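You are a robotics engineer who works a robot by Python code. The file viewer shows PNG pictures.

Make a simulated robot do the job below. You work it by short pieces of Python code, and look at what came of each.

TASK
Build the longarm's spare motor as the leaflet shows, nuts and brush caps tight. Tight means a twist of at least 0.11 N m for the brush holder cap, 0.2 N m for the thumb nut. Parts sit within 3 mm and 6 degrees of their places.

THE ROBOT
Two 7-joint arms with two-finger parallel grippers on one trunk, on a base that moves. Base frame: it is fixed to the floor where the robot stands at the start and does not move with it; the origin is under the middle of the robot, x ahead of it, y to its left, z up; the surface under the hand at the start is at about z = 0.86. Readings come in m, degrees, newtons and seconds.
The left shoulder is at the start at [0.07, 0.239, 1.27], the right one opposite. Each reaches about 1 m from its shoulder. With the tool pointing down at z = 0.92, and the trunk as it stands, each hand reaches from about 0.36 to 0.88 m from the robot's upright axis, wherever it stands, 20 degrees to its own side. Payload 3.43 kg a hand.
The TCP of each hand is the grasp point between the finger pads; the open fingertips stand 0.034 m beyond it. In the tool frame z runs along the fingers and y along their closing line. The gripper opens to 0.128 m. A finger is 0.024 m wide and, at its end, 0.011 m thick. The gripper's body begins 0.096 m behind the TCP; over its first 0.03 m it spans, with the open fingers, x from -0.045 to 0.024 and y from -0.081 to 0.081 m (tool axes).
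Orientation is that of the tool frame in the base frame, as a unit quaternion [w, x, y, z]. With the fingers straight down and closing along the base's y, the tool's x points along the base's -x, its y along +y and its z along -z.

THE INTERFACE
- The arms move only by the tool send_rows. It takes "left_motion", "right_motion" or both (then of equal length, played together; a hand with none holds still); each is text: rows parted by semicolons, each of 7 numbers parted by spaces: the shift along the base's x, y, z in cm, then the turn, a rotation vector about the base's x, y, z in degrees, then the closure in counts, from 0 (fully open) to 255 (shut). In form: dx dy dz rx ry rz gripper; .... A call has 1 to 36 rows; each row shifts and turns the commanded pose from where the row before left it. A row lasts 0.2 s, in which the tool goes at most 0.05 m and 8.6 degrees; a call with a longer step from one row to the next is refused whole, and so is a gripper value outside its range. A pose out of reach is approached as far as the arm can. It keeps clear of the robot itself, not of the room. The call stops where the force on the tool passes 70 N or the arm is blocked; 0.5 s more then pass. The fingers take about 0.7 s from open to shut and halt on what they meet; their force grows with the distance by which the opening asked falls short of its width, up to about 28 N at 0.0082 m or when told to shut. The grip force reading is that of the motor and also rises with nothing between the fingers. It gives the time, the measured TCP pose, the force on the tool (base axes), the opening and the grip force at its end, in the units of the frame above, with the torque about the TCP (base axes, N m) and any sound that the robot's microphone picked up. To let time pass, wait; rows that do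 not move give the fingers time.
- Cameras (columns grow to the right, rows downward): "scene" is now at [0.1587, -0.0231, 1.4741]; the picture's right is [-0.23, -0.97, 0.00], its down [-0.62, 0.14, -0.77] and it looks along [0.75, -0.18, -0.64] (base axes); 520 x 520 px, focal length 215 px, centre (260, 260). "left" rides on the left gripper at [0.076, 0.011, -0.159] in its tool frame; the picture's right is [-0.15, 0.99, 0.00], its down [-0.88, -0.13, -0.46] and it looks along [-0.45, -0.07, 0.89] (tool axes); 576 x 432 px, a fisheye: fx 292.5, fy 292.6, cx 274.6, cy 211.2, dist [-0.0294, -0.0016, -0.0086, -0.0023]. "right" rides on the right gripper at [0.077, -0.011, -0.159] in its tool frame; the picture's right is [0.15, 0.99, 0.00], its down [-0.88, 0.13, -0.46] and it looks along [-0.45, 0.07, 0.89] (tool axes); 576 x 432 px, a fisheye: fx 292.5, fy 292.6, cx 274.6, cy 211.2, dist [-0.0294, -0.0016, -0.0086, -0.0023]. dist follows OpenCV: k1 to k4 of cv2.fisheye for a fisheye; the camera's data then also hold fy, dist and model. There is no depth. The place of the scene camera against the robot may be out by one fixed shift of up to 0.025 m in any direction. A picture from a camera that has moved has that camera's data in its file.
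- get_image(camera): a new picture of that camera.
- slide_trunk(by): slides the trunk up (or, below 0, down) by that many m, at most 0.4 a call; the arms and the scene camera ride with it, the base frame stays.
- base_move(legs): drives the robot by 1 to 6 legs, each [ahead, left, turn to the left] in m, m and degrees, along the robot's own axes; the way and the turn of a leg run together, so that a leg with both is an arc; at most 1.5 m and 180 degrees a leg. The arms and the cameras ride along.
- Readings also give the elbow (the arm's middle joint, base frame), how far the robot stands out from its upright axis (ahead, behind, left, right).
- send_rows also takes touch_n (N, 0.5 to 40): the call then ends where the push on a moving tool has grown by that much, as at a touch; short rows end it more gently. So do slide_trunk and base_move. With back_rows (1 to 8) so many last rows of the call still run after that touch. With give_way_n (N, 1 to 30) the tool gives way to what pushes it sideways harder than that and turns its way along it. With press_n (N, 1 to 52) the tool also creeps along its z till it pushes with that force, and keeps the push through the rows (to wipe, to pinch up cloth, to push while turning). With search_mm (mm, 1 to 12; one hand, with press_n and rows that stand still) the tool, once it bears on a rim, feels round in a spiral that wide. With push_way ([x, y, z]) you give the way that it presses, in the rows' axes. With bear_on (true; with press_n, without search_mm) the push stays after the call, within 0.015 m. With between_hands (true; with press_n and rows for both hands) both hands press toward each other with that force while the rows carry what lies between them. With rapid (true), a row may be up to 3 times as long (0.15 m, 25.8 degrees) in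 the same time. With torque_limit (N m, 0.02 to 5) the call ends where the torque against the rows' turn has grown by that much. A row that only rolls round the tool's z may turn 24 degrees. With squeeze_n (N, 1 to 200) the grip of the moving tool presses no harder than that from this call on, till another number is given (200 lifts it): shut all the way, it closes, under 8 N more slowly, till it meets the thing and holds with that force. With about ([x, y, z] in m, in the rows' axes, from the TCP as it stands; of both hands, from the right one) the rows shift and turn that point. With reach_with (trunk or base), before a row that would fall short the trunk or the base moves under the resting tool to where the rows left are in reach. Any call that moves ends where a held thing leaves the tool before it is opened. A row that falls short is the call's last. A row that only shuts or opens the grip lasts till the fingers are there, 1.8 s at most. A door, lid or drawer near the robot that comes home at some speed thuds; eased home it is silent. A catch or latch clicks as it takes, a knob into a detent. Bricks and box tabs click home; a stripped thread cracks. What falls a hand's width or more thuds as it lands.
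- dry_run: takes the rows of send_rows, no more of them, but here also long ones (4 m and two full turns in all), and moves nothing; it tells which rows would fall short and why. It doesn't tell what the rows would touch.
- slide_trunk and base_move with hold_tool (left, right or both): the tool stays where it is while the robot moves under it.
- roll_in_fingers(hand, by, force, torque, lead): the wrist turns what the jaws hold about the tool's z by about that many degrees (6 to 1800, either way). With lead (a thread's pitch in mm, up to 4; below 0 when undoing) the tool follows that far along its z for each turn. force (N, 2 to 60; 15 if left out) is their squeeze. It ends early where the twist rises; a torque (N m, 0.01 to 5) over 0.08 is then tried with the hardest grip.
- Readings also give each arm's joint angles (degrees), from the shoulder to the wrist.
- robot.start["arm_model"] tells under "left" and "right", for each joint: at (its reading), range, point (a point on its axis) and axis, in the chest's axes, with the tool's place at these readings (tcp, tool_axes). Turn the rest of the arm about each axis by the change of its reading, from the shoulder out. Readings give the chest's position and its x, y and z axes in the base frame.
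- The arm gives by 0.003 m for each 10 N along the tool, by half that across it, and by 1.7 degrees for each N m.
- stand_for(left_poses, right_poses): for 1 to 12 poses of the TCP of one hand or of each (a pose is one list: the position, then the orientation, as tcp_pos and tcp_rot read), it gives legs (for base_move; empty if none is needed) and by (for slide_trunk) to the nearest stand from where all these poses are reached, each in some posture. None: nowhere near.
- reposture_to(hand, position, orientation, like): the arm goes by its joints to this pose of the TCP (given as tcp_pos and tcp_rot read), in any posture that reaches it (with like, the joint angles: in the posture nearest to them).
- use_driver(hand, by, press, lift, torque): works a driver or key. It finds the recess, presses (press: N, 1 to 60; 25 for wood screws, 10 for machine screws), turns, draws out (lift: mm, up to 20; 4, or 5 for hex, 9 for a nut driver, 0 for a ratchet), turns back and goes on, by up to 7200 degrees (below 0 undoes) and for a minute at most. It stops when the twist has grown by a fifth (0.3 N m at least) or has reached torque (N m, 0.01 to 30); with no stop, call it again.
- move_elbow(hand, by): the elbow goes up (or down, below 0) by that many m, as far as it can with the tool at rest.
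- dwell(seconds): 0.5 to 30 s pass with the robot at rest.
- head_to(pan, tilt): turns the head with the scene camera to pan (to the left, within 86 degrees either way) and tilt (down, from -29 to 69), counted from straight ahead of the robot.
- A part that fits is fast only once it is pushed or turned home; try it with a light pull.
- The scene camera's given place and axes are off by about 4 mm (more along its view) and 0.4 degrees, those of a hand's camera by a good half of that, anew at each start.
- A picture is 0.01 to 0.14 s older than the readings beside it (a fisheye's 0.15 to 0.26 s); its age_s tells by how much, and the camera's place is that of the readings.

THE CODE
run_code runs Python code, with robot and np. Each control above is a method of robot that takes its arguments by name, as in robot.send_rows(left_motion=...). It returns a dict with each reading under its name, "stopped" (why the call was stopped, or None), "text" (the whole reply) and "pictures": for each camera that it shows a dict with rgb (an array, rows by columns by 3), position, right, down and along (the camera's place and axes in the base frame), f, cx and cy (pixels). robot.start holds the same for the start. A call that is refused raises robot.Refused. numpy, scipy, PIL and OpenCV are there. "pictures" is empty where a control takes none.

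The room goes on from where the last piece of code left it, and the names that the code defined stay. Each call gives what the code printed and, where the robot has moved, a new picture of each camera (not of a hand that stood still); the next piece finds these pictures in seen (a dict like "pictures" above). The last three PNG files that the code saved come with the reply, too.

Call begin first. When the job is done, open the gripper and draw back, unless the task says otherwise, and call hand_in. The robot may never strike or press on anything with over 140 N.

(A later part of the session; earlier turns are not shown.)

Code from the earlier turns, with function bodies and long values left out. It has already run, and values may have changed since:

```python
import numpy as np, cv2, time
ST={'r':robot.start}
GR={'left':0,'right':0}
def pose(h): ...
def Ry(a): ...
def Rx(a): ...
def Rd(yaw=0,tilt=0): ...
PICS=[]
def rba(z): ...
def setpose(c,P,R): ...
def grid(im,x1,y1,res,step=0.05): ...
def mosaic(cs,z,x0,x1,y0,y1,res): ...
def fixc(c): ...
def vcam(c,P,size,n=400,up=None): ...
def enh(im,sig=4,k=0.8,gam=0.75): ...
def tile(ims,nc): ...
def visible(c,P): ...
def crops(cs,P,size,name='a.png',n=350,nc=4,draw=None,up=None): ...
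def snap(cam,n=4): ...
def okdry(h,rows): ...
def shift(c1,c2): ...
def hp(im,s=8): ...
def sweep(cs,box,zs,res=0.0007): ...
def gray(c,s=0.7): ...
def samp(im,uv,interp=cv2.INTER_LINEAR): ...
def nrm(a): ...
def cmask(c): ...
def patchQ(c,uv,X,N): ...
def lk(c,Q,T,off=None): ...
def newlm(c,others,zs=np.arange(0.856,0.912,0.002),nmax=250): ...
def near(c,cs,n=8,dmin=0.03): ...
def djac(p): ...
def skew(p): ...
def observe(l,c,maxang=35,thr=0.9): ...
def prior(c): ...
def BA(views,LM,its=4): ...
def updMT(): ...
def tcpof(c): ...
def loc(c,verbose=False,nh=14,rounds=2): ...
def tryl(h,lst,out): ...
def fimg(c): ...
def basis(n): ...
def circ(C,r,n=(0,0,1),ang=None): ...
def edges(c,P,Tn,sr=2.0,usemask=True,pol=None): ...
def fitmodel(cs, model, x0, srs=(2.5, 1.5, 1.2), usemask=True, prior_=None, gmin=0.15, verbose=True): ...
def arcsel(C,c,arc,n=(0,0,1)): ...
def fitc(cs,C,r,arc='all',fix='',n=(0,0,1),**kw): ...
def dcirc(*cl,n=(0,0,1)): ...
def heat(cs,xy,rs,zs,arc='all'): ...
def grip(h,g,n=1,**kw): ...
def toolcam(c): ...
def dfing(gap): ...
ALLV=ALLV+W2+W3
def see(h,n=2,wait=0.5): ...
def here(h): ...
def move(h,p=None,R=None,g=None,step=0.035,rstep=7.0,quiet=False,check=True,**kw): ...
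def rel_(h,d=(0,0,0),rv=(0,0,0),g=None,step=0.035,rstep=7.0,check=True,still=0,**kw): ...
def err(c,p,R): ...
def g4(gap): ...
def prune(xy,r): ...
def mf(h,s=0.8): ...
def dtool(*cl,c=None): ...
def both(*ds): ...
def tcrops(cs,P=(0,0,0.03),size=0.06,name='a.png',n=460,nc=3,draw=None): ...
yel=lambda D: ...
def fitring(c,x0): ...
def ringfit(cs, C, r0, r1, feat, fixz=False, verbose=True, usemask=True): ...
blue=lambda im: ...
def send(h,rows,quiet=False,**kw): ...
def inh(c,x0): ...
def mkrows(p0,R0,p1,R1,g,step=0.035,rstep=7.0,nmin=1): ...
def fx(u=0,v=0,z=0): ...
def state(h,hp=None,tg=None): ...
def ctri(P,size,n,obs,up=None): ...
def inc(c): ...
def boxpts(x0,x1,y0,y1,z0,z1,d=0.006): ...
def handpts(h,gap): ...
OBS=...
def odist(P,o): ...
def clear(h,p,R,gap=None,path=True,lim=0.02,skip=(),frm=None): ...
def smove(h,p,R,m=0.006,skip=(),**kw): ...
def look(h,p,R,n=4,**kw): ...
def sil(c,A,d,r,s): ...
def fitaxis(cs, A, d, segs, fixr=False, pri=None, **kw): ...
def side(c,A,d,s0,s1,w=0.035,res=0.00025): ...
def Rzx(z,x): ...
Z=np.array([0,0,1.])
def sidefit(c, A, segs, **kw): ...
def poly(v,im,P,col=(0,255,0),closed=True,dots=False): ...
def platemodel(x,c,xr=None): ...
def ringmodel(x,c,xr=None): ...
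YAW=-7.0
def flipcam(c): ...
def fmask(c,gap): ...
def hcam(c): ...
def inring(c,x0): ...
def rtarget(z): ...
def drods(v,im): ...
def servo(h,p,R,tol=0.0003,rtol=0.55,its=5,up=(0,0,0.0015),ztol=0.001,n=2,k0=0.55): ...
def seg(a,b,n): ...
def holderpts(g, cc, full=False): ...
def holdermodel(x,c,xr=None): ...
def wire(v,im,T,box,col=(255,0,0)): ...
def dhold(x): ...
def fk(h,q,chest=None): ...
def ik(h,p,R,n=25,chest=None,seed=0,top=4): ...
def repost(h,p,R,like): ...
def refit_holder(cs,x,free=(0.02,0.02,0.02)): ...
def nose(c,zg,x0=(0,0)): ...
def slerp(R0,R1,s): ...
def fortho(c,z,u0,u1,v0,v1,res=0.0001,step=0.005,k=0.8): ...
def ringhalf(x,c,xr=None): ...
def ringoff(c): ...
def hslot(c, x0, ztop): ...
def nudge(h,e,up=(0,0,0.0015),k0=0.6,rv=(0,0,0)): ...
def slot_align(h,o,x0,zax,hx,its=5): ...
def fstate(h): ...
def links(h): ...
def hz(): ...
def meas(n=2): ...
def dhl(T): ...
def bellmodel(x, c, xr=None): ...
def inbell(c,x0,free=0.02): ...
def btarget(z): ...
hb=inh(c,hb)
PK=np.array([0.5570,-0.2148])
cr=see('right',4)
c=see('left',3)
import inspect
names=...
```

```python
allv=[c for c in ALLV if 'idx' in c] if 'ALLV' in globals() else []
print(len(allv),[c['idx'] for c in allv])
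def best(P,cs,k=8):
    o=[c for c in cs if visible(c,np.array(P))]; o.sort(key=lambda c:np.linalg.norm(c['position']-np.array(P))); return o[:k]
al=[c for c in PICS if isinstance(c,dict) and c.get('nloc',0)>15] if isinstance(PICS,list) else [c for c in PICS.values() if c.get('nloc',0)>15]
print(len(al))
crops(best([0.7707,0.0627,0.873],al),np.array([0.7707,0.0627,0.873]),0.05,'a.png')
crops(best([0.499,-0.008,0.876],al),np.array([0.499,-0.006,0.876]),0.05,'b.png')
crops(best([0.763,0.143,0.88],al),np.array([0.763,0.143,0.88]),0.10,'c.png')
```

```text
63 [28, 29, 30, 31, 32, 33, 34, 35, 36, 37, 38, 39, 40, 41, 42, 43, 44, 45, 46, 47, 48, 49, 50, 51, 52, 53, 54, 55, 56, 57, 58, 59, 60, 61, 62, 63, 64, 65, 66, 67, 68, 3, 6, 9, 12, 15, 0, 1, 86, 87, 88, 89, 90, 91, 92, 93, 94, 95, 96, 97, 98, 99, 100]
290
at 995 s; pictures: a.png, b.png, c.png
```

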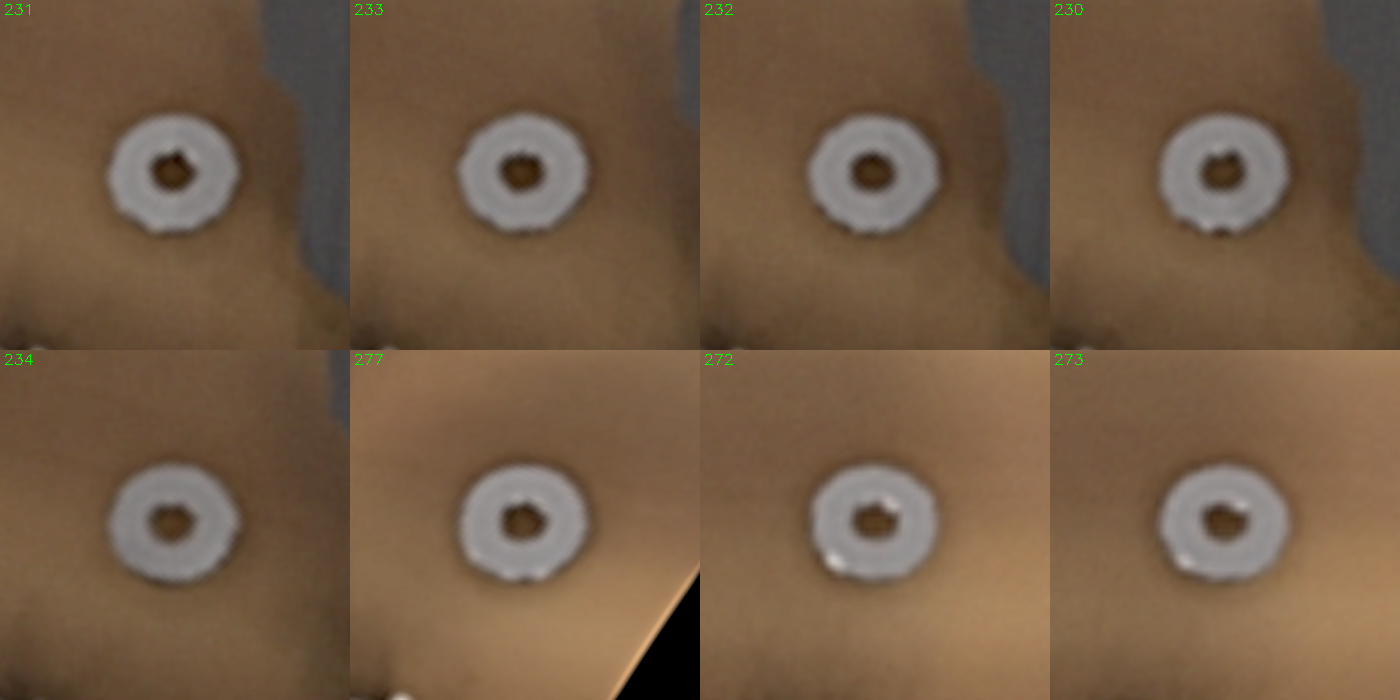

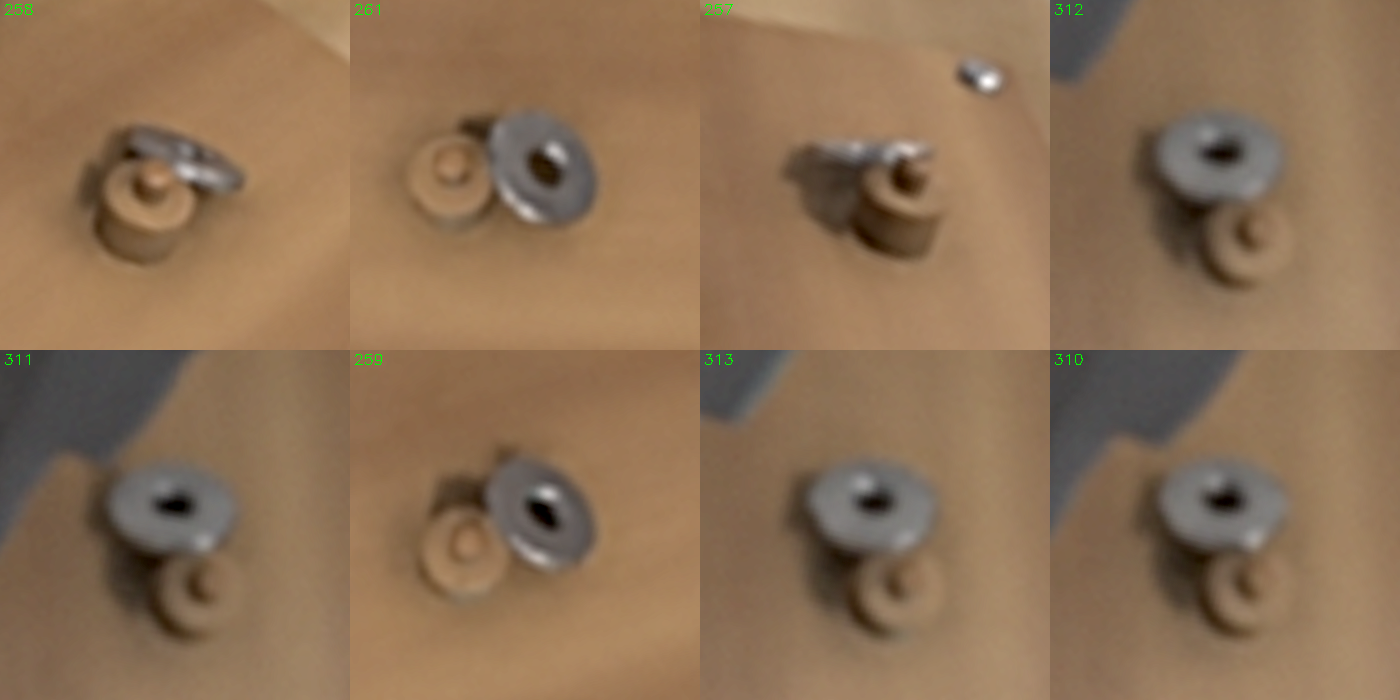

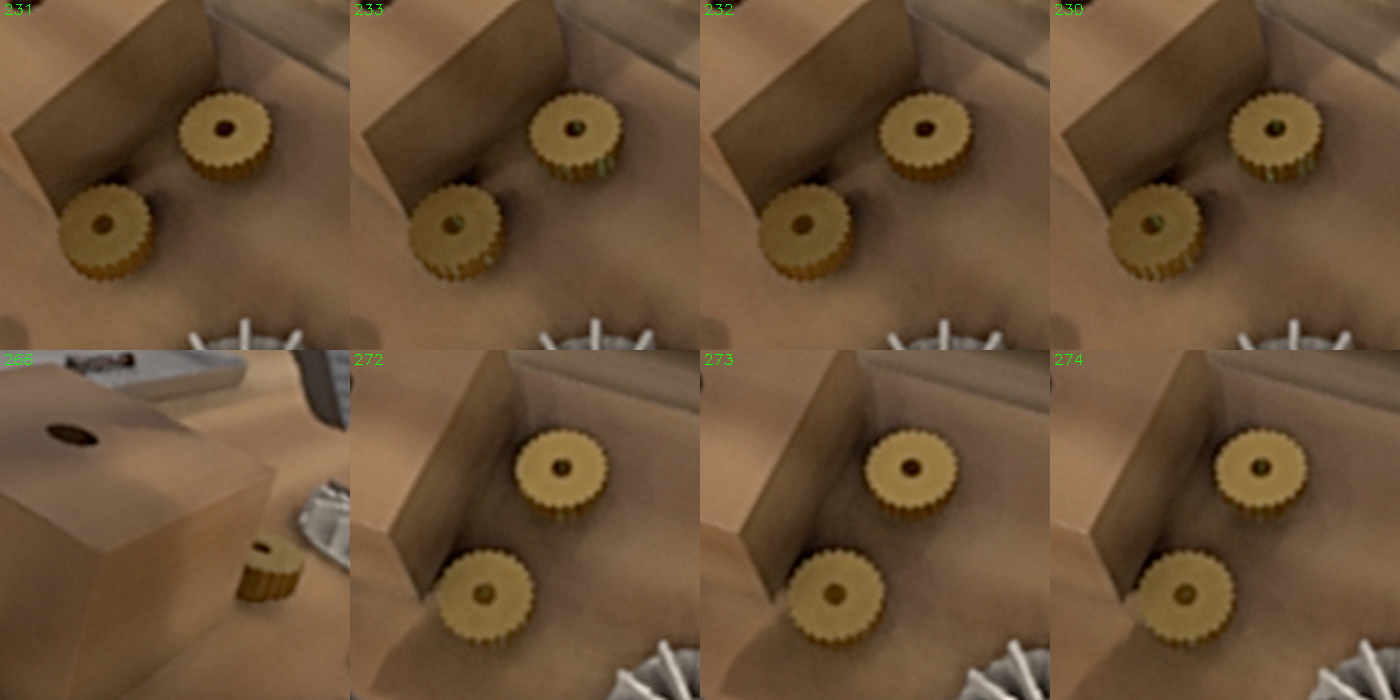

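```python
P1=np.array([0.7707,0.0627,0.8736])
o=[c for c in al if visible(c,P1) and np.linalg.norm(c['position']-P1)<0.36]
print(len(o),[c['idx'] for c in o])
# choose diverse directions
def diverse(cs,P,k=12):
    d=np.array([(c['position']-P)/np.linalg.norm(c['position']-P) for c in cs]); ds=np.array([np.linalg.norm(c['position']-P) for c in cs]); sel=[int(np.argmin(ds))]
    while len(sel)<min(k,len(cs)):
        s=np.min(np.linalg.norm(d[:,None]-d[sel][None],axis=2),1)/ds; sel.append(int(np.argmax(s)))
    return [cs[i] for i in sel]
dv=diverse(o,P1,12)
crops(dv,P1,0.05,'a.png',draw=dcirc(np.r_[P1,0.009]))
P2=np.array([0.499,-0.006,0.876])
o2=[c for c in al if visible(c,P2) and np.linalg.norm(c['position']-P2)<0.36]
dv2=diverse(o2,P2,12)
crops(dv2,P2,0.05,'b.png')
crops([c for c in ALLV if visible(c,P2)][:16],P2,0.06,'c.png')
```

```text
45 [86, 87, 88, 89, 90, 91, 193, 194, 195, 228, 229, 230, 231, 232, 233, 234, 258, 260, 263, 264, 265, 266, 268, 269, 270, 271, 272, 273, 274, 275, 276, 277, 278, 279, 280, 281, 282, 283, 284, 306, 307, 308, 309, 310, 313]
at 995 s; pictures: a.png, b.png, c.png
```

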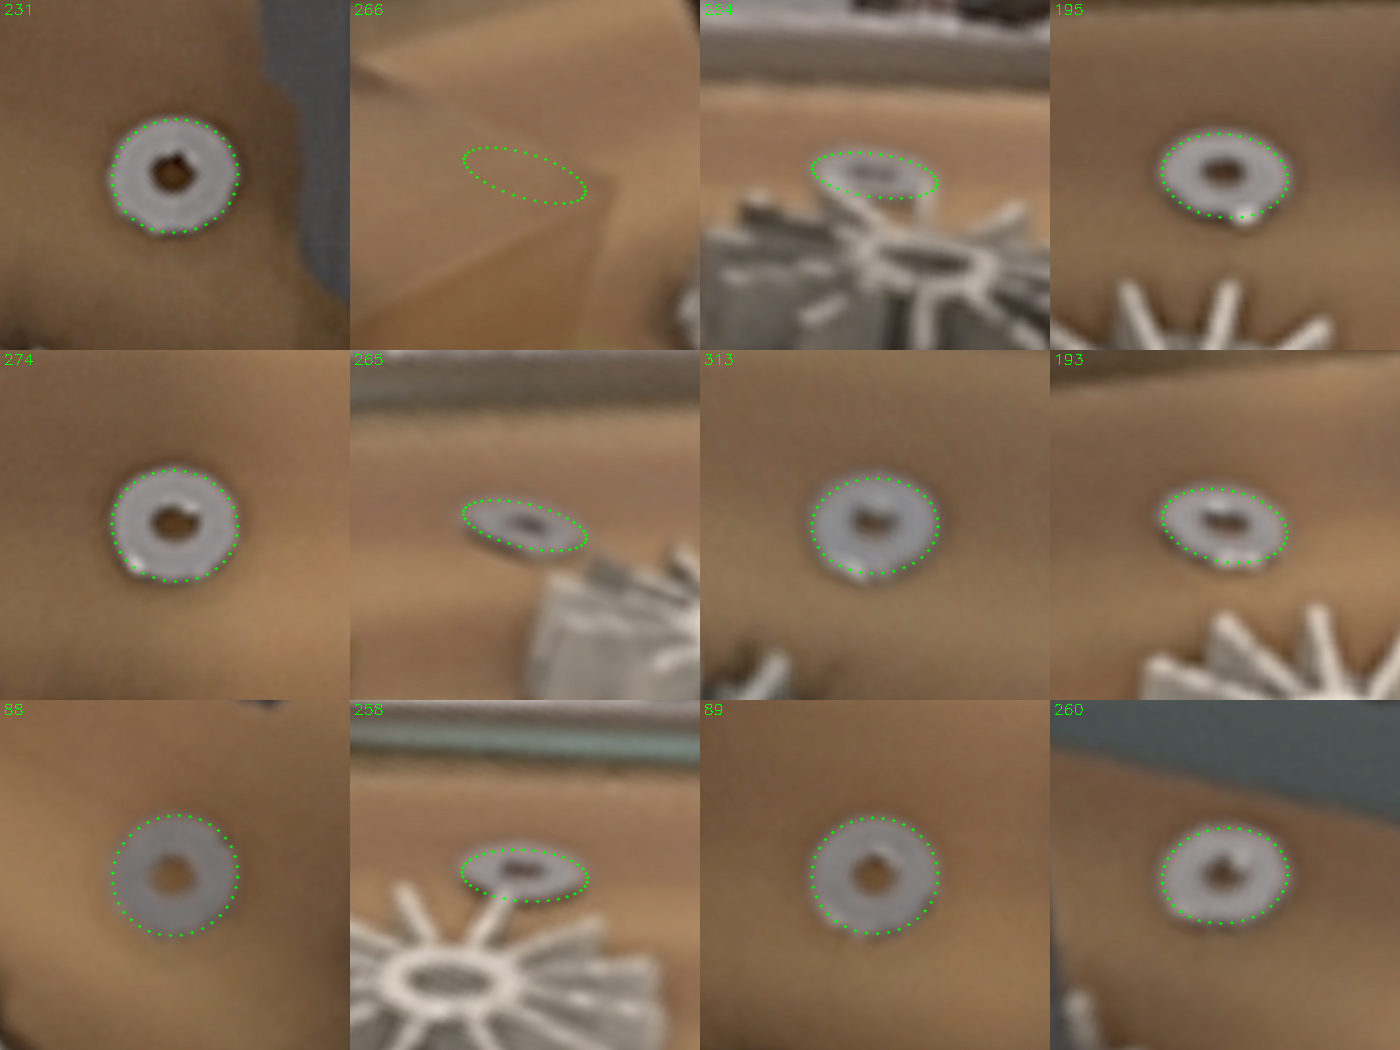

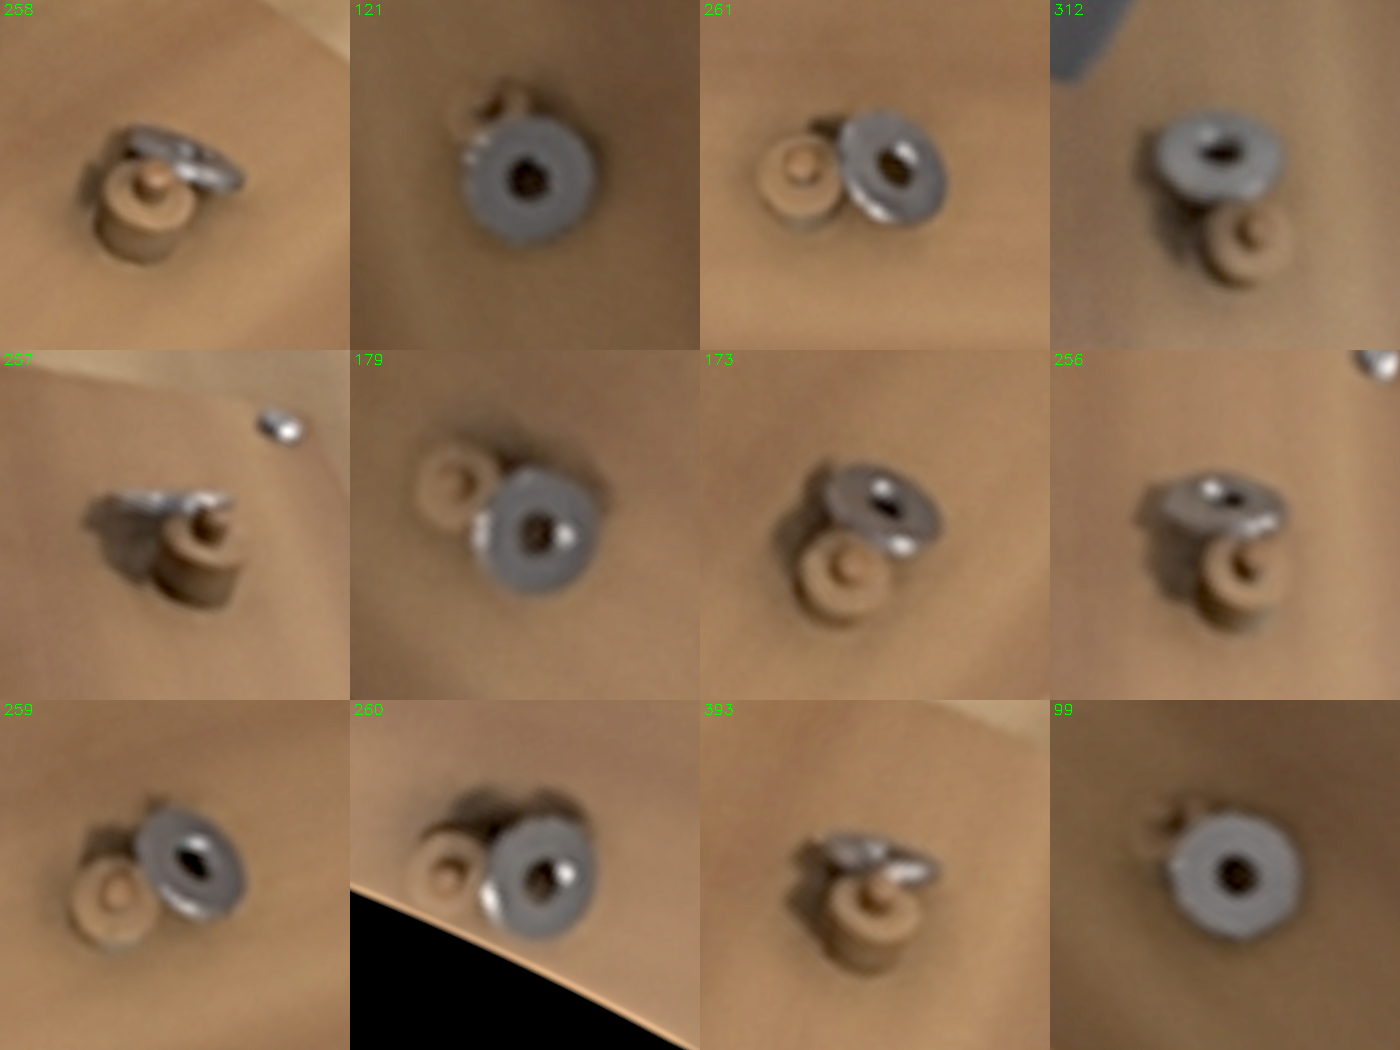

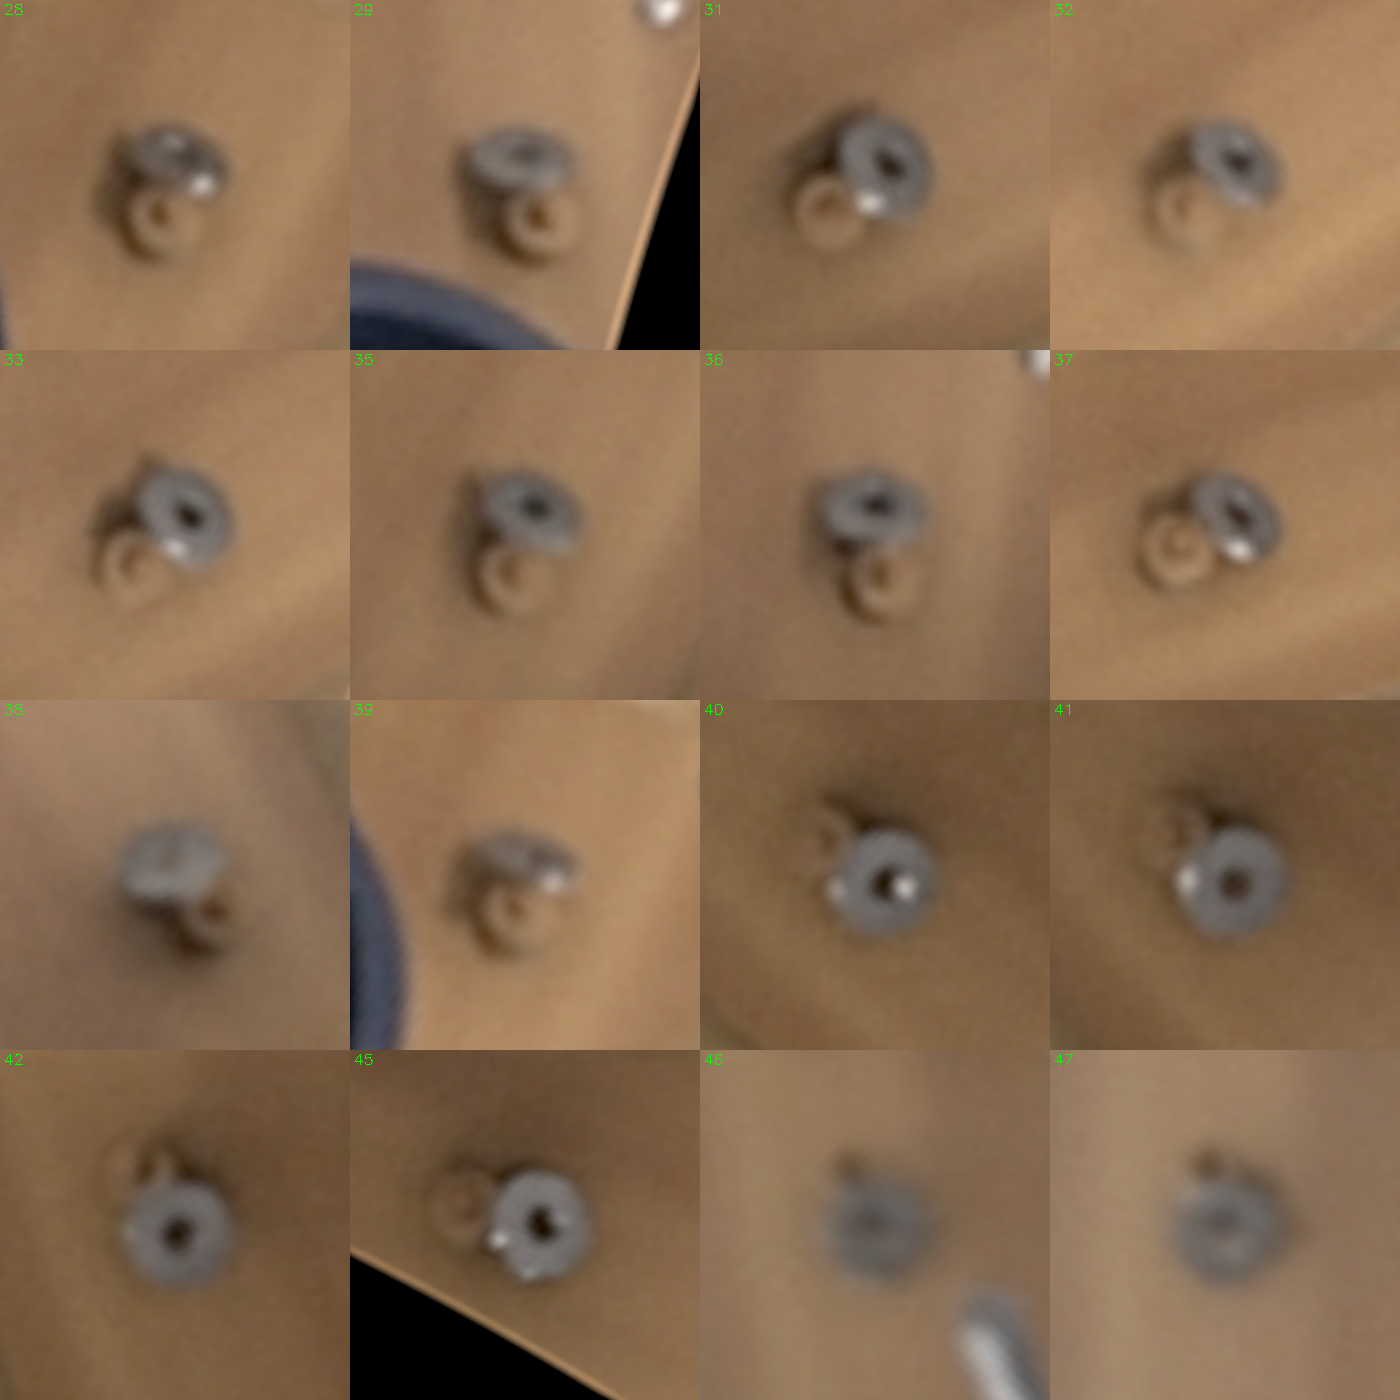

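```python
o=[PICS[i] for i in (231,232,233,234,272,273,274,277,195,193,88,89,260,313,258,265)]
w1=fitc(o,np.array([0.7707,0.0627,0.8736]),0.009)
w1h=fitc(o[:8],w1[:3],0.003,fix='z')
def wmodel(x,c,xr=None):
    n=Rx(x[4]*1000)@Ry(x[5]*1000)@Z
    ang=np.radians(np.arange(0,360,10.))
    e1=Rx(x[4]*1000)@Ry(x[5]*1000)@np.array([1.,0,0]); e2=np.cross(n,e1)
    P=x[:3]+x[3]*(np.cos(ang)[:,None]*e1+np.sin(ang)[:,None]*e2); T=-np.sin(ang)[:,None]*e1+np.cos(ang)[:,None]*e2
    return P,T
o2=[PICS[i] for i in (121,261,312,179,173,256,259,260,99,311,313,310)]
C=ctri(np.array([0.499,-0.006,0.876]),0.05,350,[(121,527,178),(261,895,167),(312,1220,152),(179,537,535),(173,884,504),(259,193,863),(99,1238,876)])
for x0 in ([*C,0.009,0.030,0.0],):
    x2=fitmodel(o2,wmodel,np.array(x0),srs=(3,2.5,2,1.5,1.2),prior_=[0.02,0.02,0.02,0.002,0.05,0.05])
pg=ctri(np.array([0.499,-0.006,0.876]),0.05,350,[(258,152,178),(261,802,163),(312,1252,228),(173,850,565),(259,119,888),(256,1250,560)])
def dw(x):
    def d(v,im): poly(v,im,wmodel(x,None)[0],dots=True)
    return d
crops(o2,P2,0.05,'b.png',draw=both(dw(x2),dcirc(np.r_[pg,0.002],np.r_[pg[:2],0.880,0.007],np.r_[pg[:2],0.872,0.007])))
```

```text
fit [770.62  62.89 874.2    8.96] n 1008 / 1152 med 0.14
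fit [770.47  62.94 874.2    2.9 ] n 510 / 576 med 0.12
[499.21  -8.78 877.78] [array([2.7, 1.8]), array([-0.8, -0. ]), array([2.4, 0.6]), array([ 2.1, -2.3]), array([2.4, 0.8]), array([-0.2, -1. ]), array([-2.1, -0.6])]
fit [499.19  -8.44 877.89   9.    27.67   4.6 ] n 401 / 432 med 0.2
[498.83   3.99 882.67] [array([-2.1,  1.6]), array([ 2. , -0.4]), array([2.7, 1.4]), array([-0.1, -4. ]), array([-1.7,  3.4]), array([-1. , -1.8])]
at 995 s; pictures: b.png
```

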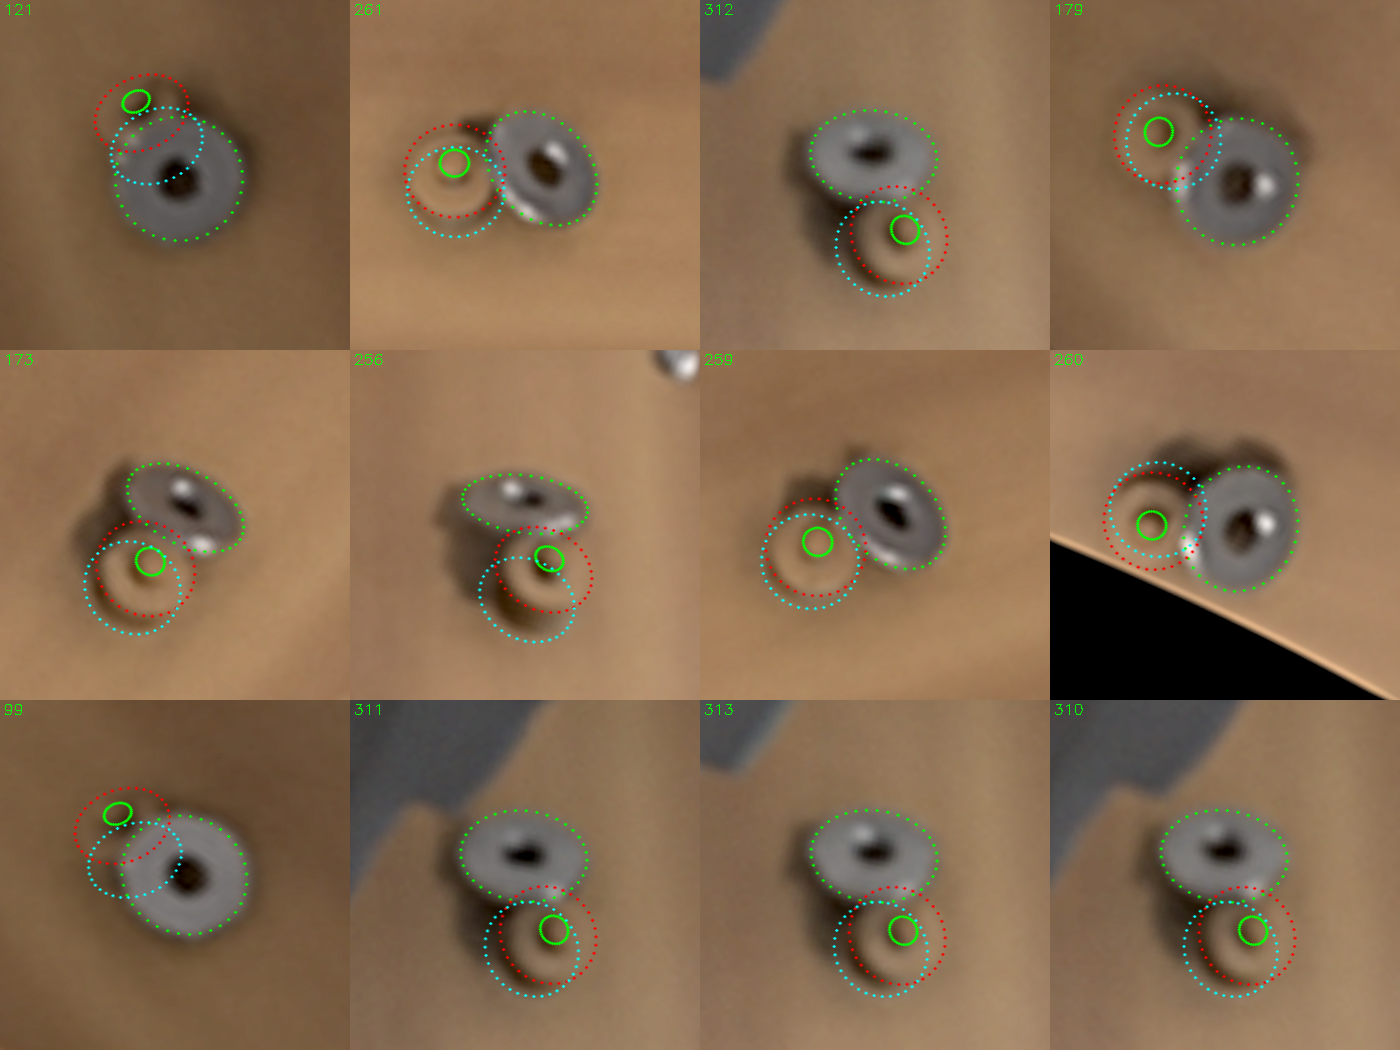

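```python
OBS['shaft']=('c',np.array([0.5570,-0.2148]),0.005,0.9,1.069)
OBS['brg2']=('c',np.array([0.5570,-0.2148]),0.014,0.9,1.048)
OBS['peg']=('c',np.array([0.4988,0.004]),0.0065,0.87,0.883)
h='left'
move(h,np.array([0.557,-0.215,1.135]),Rd(YAW),g=g4(0.028))
smove(h,np.array([0.68,-0.03,1.10]),Rd(YAW))
smove(h,np.array([0.7706,0.0629,0.96]),Rd(YAW))
c0=see(h,3)
smove(h,np.array([0.7706,0.0629,0.914]),Rd(YAW),step=0.015)
c=servo(h,np.array([0.7706,0.0629,0.913]),Rd(YAW),rtol=0.4)
x=fitc([c0,c],w1[:3],0.009,fix='z')
print(ST['r']['left_finger_gap'])
tcrops([c0,c],draw=dfing(ST['r']['left_finger_gap']))
```

```text
left t=995.8 p=[ 0.5562 -0.2152  1.1357] F=[-1.3 -0.3  0.4] T=[ 0.   -0.01  0.  ] gap=0.0280 gf=0.0 stop=None
left t=998.2 p=[ 0.6799 -0.0298  1.1   ] F=[-0.2  0.4  0.3] T=[ 0.01  0.01 -0.01] gap=0.0280 gf=0.0 stop=None
left t=1000.2 p=[0.7705 0.0618 0.9607] F=[-0.8  0.1  0.4] T=[ 0.03 -0.01 -0.01] gap=0.0280 gf=0.1 stop=None
left t=1002.3 p=[0.7722 0.0641 0.9145] F=[0.  0.7 0. ] T=[ 0.    0.01 -0.06] gap=0.0280 gf=0.1 stop=None
  servo 420 87 [-1.05 -1.37 -0.4 ] [ 0.28 -0.09 -0.1 ]
  servo 421 92 [-0.26  0.2  -0.67] [ 0.2  -0.03 -0.16]
  servo 422 91 [-0.08 -0.02  0.92] [ 0.2   0.01 -0.12]
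fit [770.57  62.82 874.2    9.  ] n 144 / 144 med 0.16
0.028
at 1005 s; pictures: scene, right, left, a.png
```

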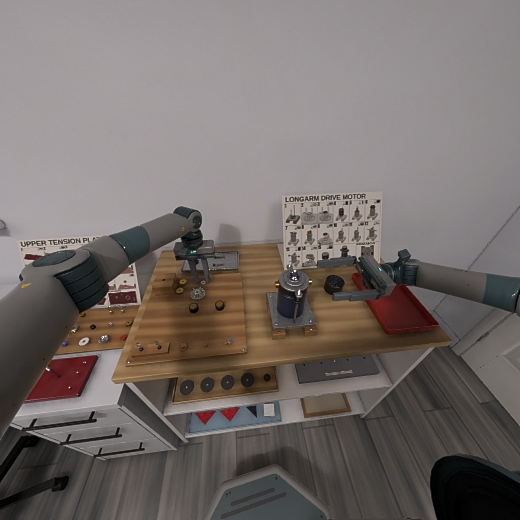

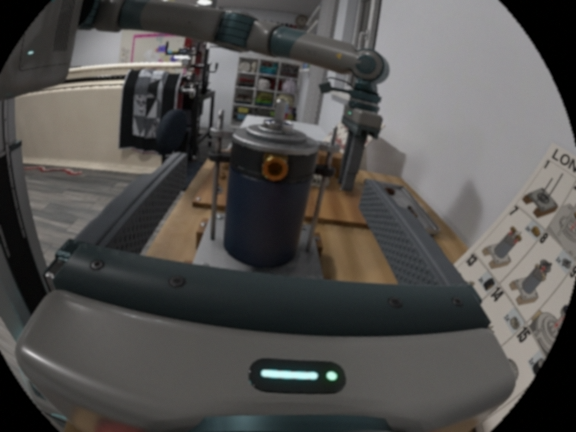

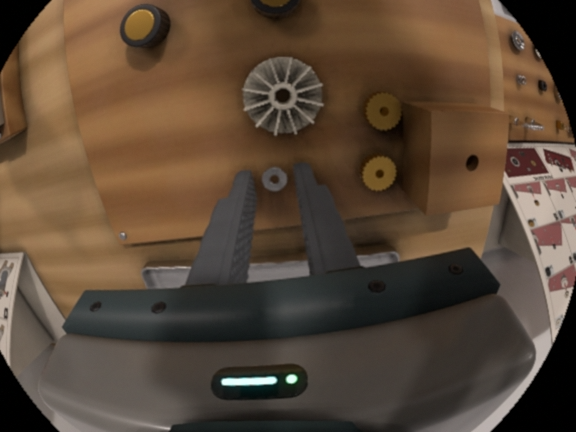

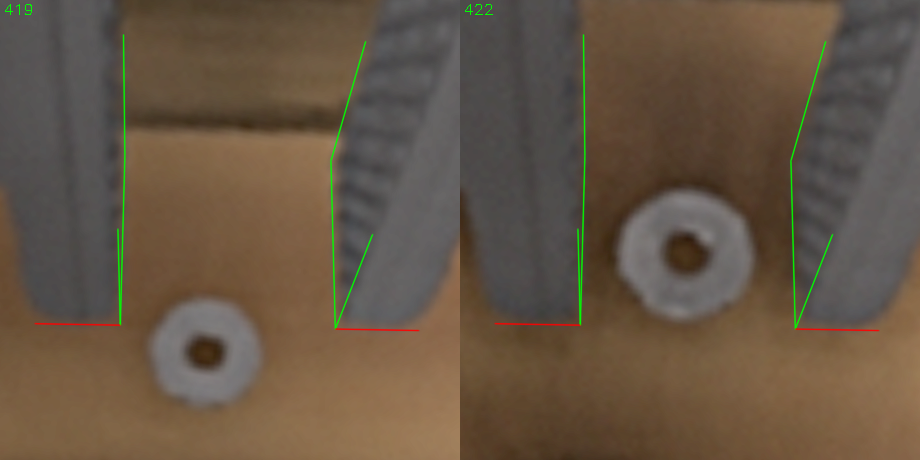

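```python
grip(h,g4(0.023),2)
F0=mf(h); print(F0)
r=rel_(h,(0,0,-0.009),step=0.001,touch_n=2.5)
print(mf(h)-F0); c=state(h)
```

```text
left t=1006.1 p=[0.7706 0.0623 0.9126] F=[ 0.3 -0.7  0.3] T=[-0.01 -0.03  0.  ] gap=0.0227 gf=0.1 stop=None
[0.14 0.1  0.05]
left t=1009.4 p=[0.7723 0.0633 0.9059] F=[ 0.3 -0.6  0.3] T=[ 0.01 -0.02 -0.04] gap=0.0225 gf=0.0 stop=stopped in row 9 (left hand): the force on the tool changed by as much as was asked; the commanded pose now
[ 0.09 -0.95  0.51]
state 423 p=[771.22  63.23 906.14] rd=[772.2  63.5 905.9] F=[ 0.5 -0.5  0.5] T=[-0.01, -0.05, 0.01] gap=0.0225
at 1011 s; pictures: scene, left
```

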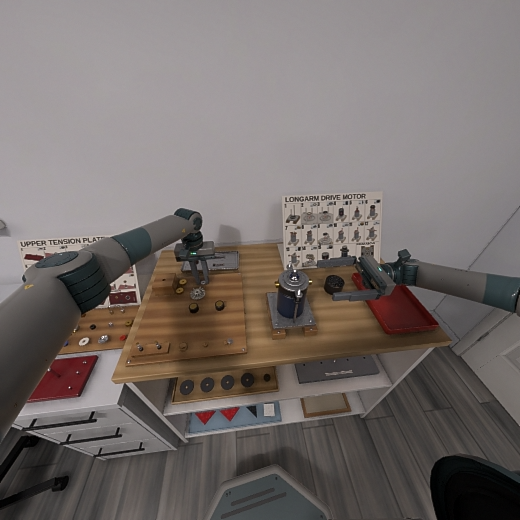

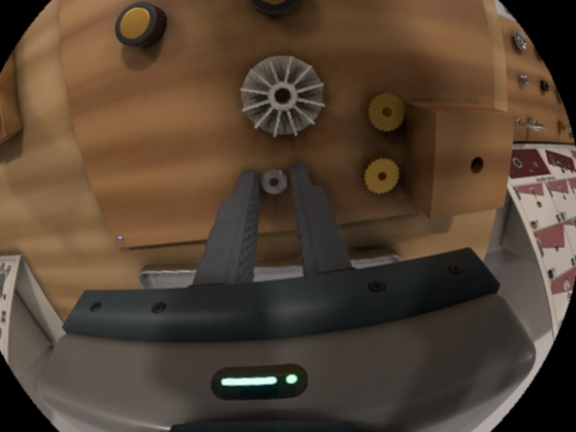

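```python
r=grip(h,255,2,squeeze_n=8)
c1=state(h)
r=rel_(h,(0,0,0.006),step=0.002)
c2=state(h)
tcrops([c,c1,c2],size=0.05,draw=dfing(ST['r']['left_finger_gap']))
```

```text
left t=1012.0 p=[0.7722 0.0636 0.9059] F=[-0.3 -0.2 -0.5] T=[-0.02  0.01 -0.01] gap=0.0166 gf=5.9 stop=None
state 424 p=[771.23  63.28 906.14] rd=[772.2  63.5 905.9] F=[ 0.7 -0.   0.6] T=[0.02, 0.0, -0.03] gap=0.0166
left t=1013.8 p=[0.7712 0.064  0.912 ] F=[-0.1 -0.4 -0.2] T=[-0.03  0.01  0.02] gap=0.0166 gf=5.8 stop=None
state 425 p=[771.1   62.96 912.07] rd=[771.3  64.  912.2] F=[-0.2  0.2 -0.2] T=[-0.02, 0.0, -0.03] gap=0.0166
at 1015 s; pictures: scene, left, a.png
```

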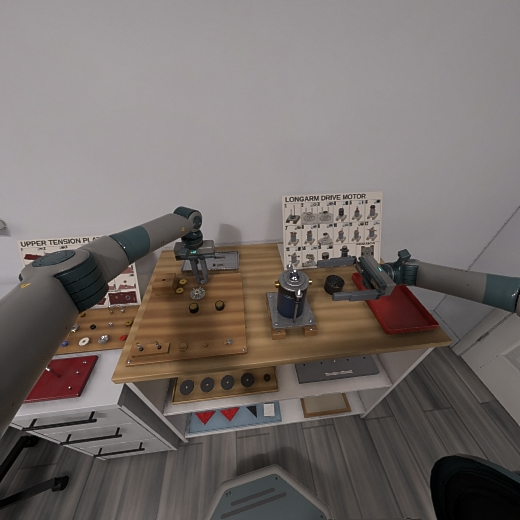

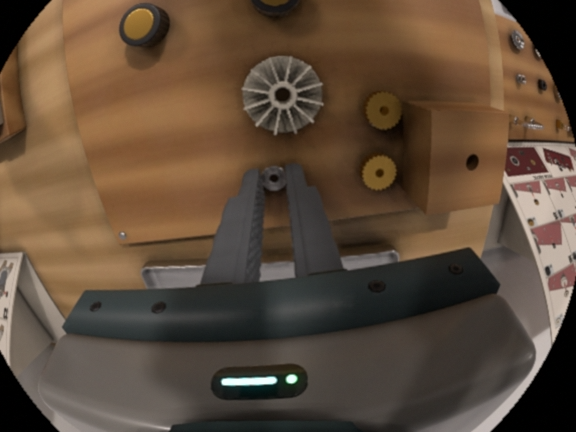

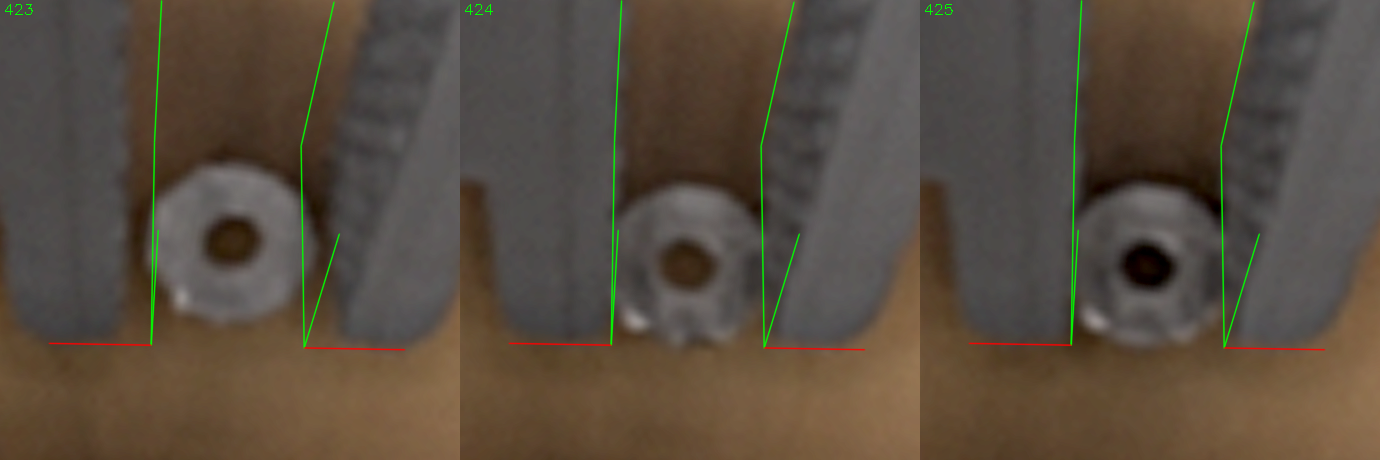

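```python
def inwasher(c,x0,r1=0.009,r0=0.003,v=True):
    tc=toolcam(c); tc['mask']=fmask(c,ST['r'][c['cam']+'_finger_gap'])
    a=fitc([tc],x0[:3],r0,fix='z',n=(0,0,-1),usemask=False,srs=(2,1.5,1.2),verbose=v)
    return a
p,R=tcpof(c1); zt=(R.T@(np.array([p[0],p[1],0.8742])-p))[2]; print(zt)
hw1=inwasher(c1,np.array([0.003,0,zt])); hw1=inwasher(c2,hw1)
send(h,[[0.4,0,0,0,0,0,255],[-0.8,0,0,0,0,0,255],[0.4,0.4,0,0,0,0,255],[0,-0.8,0,0,0,0,255],[0,0.4,0.5,0,0,0,255],[0,0,-0.5,0,0,0,255]])
c3=state(h); hw1b=inwasher(c3,hw1)
tcrops([c1,c2,c3],size=0.04,draw=dcirc(hw1,np.r_[hw1[:3],0.009]))
```

```text
0.03193966243944959
fit [ 3.41  0.14 31.94  2.83] n 72 / 72 med 0.09
fit [ 3.53  0.13 31.94  2.53] n 72 / 72 med 0.1
left t=1016.3 p=[0.7716 0.0626 0.9121] F=[ 0.1  0.3 -0.4] T=[-0.02 -0.02 -0.03] gap=0.0166 gf=5.9 stop=None
state 426 p=[771.05  63.23 912.1 ] rd=[771.5  62.9 911.9] F=[ 0.4  0.2 -0. ] T=[0.04, 0.02, 0.02] gap=0.0166
fit [ 3.52  0.17 31.94  2.49] n 72 / 72 med 0.08
at 1017 s; pictures: scene, a.png
```

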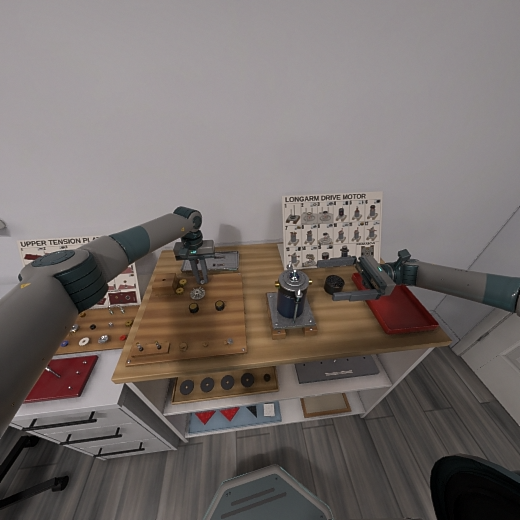

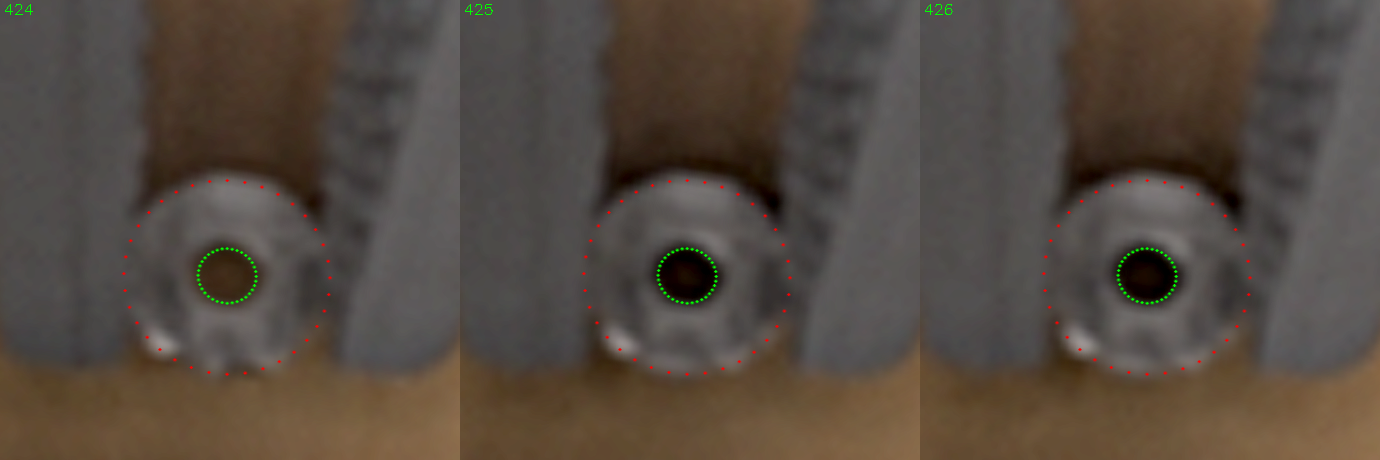

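```python
hw1=np.array([0.0031,0.00015,0.033,0.003])
RF=np.array([0.6140,-0.2215,1.0505]); RN=np.array([0.5009,-0.2078,1.0505])
smove(h,np.array([0.765,0.055,0.96]),Rd(YAW),step=0.012,skip=('board',))
smove(h,np.array([0.66,-0.17,1.115]),Rd(YAW),step=0.014)
tg=RF+[0,0,0.013]-Rd(YAW)@hw1[:3]
smove(h,tg+[0,0,0.012],Rd(YAW),step=0.012)
c=see(h,3,0.8); print(c['nloc'],err(c,tg,Rd(YAW)))
inwasher(c,hw1b)
cr=snap('right',3)
tcrops([c],P=(0,0,0.04),size=0.06,n=600)
crops([cr],RF+[0,0,0.005],0.07,'b.png',n=600,up=Z)
```

```text
left t=1018.8 p=[0.7658 0.0542 0.9608] F=[ 0.3  0.1 -0.1] T=[ 0.   -0.01  0.01] gap=0.0166 gf=5.9 stop=None
left t=1023.9 p=[ 0.6605 -0.1712  1.1131] F=[0.9 0.6 0.5] T=[0.02 0.   0.  ] gap=0.0166 gf=5.8 stop=None
left t=1026.0 p=[ 0.6175 -0.2214  1.1091] F=[-0.8  0.3  0.2] T=[ 0.02  0.03 -0.01] gap=0.0166 gf=5.6 stop=None
403 (array([-0.0001, -0.0004, -0.0121]), array([ 0.422 , -0.0057, -0.2391]))
fit [ 3.02 -0.07 31.94  3.7 ] n 71 / 72 med 0.17
at 1027 s; pictures: scene, right, left, a.png, b.png
```

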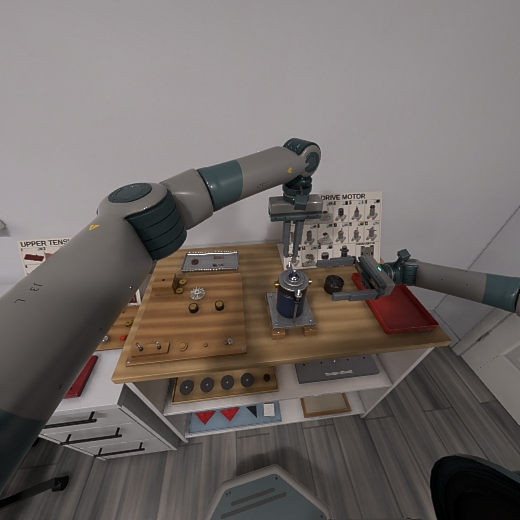

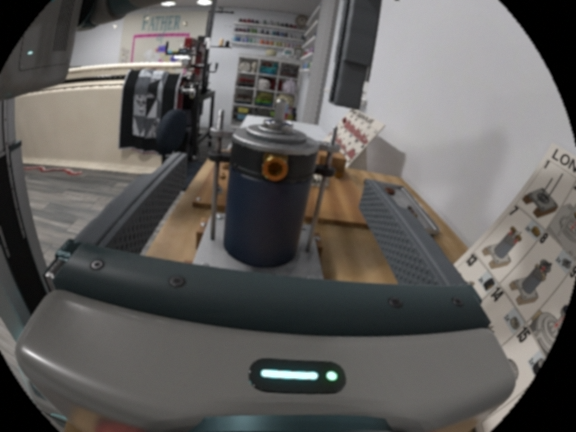

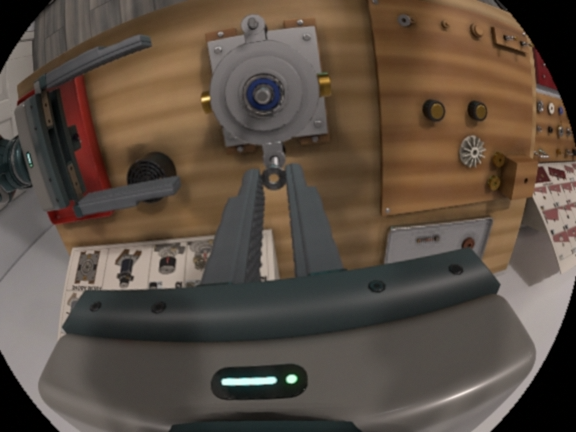

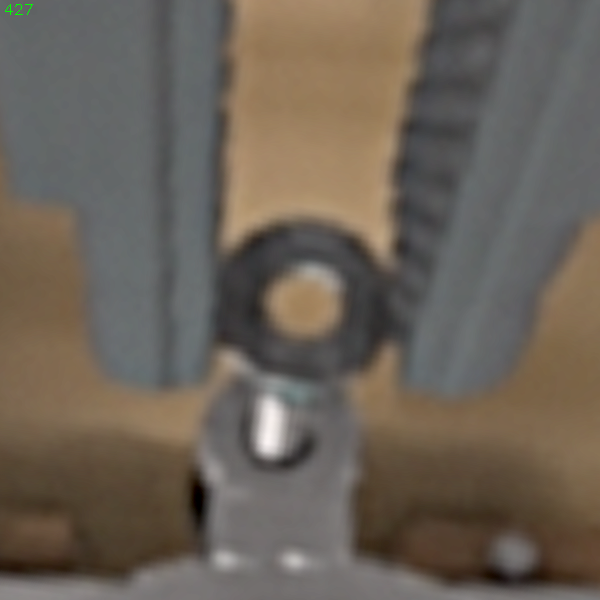

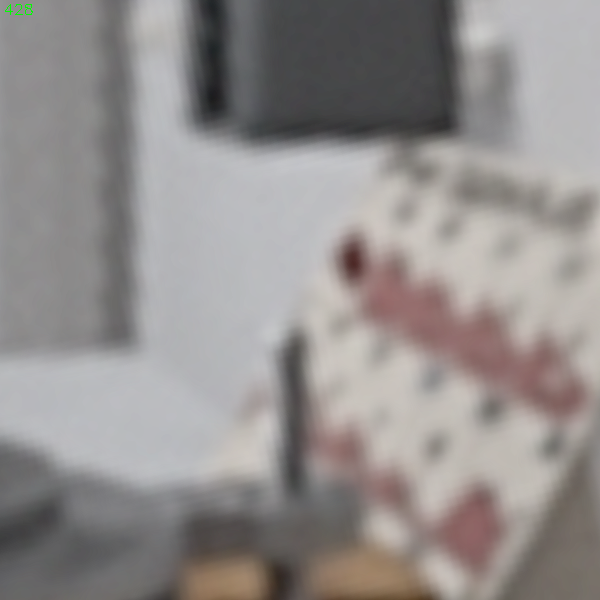

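```python
tc=toolcam(c)
def fit_in(c,x0,ang=None,r=None):
    tc=toolcam(c)
    def model(x,cc,xr=None):
        a=np.radians(np.arange(0,360,7.5)) if ang is None else np.radians(ang)
        P=np.c_[x[0]+x[3]*np.cos(a),x[1]+x[3]*np.sin(a),np.full(len(a),x0[2])]; return P,np.c_[-np.sin(a),np.cos(a),0*a]
    return fitmodel([tc],model,np.array(x0),prior_=[0.02,0.02,1e-6,0.02],usemask=False,srs=(2,1.5,1.2))
a=fit_in(c,np.r_[hw1[:3],0.0035]); b=fit_in(c,np.r_[hw1[:3],0.009],np.r_[np.arange(-45,46,5.),np.arange(135,226,5.)])
for cc in (c1,c3): fit_in(cc,np.r_[hw1[:3],0.003]); fit_in(cc,np.r_[hw1[:3],0.009],np.r_[np.arange(-45,46,5.),np.arange(135,226,5.)])
tcrops([c],P=(0,0,0.04),size=0.04,n=600,draw=dcirc(a,b))
```

```text
fit [ 2.62 -0.11 33.    3.72] n 48 / 48 med 0.18
fit [ 2.55 -0.18 33.    8.4 ] n 37 / 38 med 0.08
fit [ 3.02  0.08 33.    2.85] n 48 / 48 med 0.09
fit [ 2.84 -0.13 33.    9.25] n 36 / 38 med 0.11
fit [ 3.13  0.12 33.    2.5 ] n 48 / 48 med 0.08
fit [ 2.94 -0.05 33.    9.45] n 38 / 38 med 0.08
at 1027 s; pictures: a.png
```

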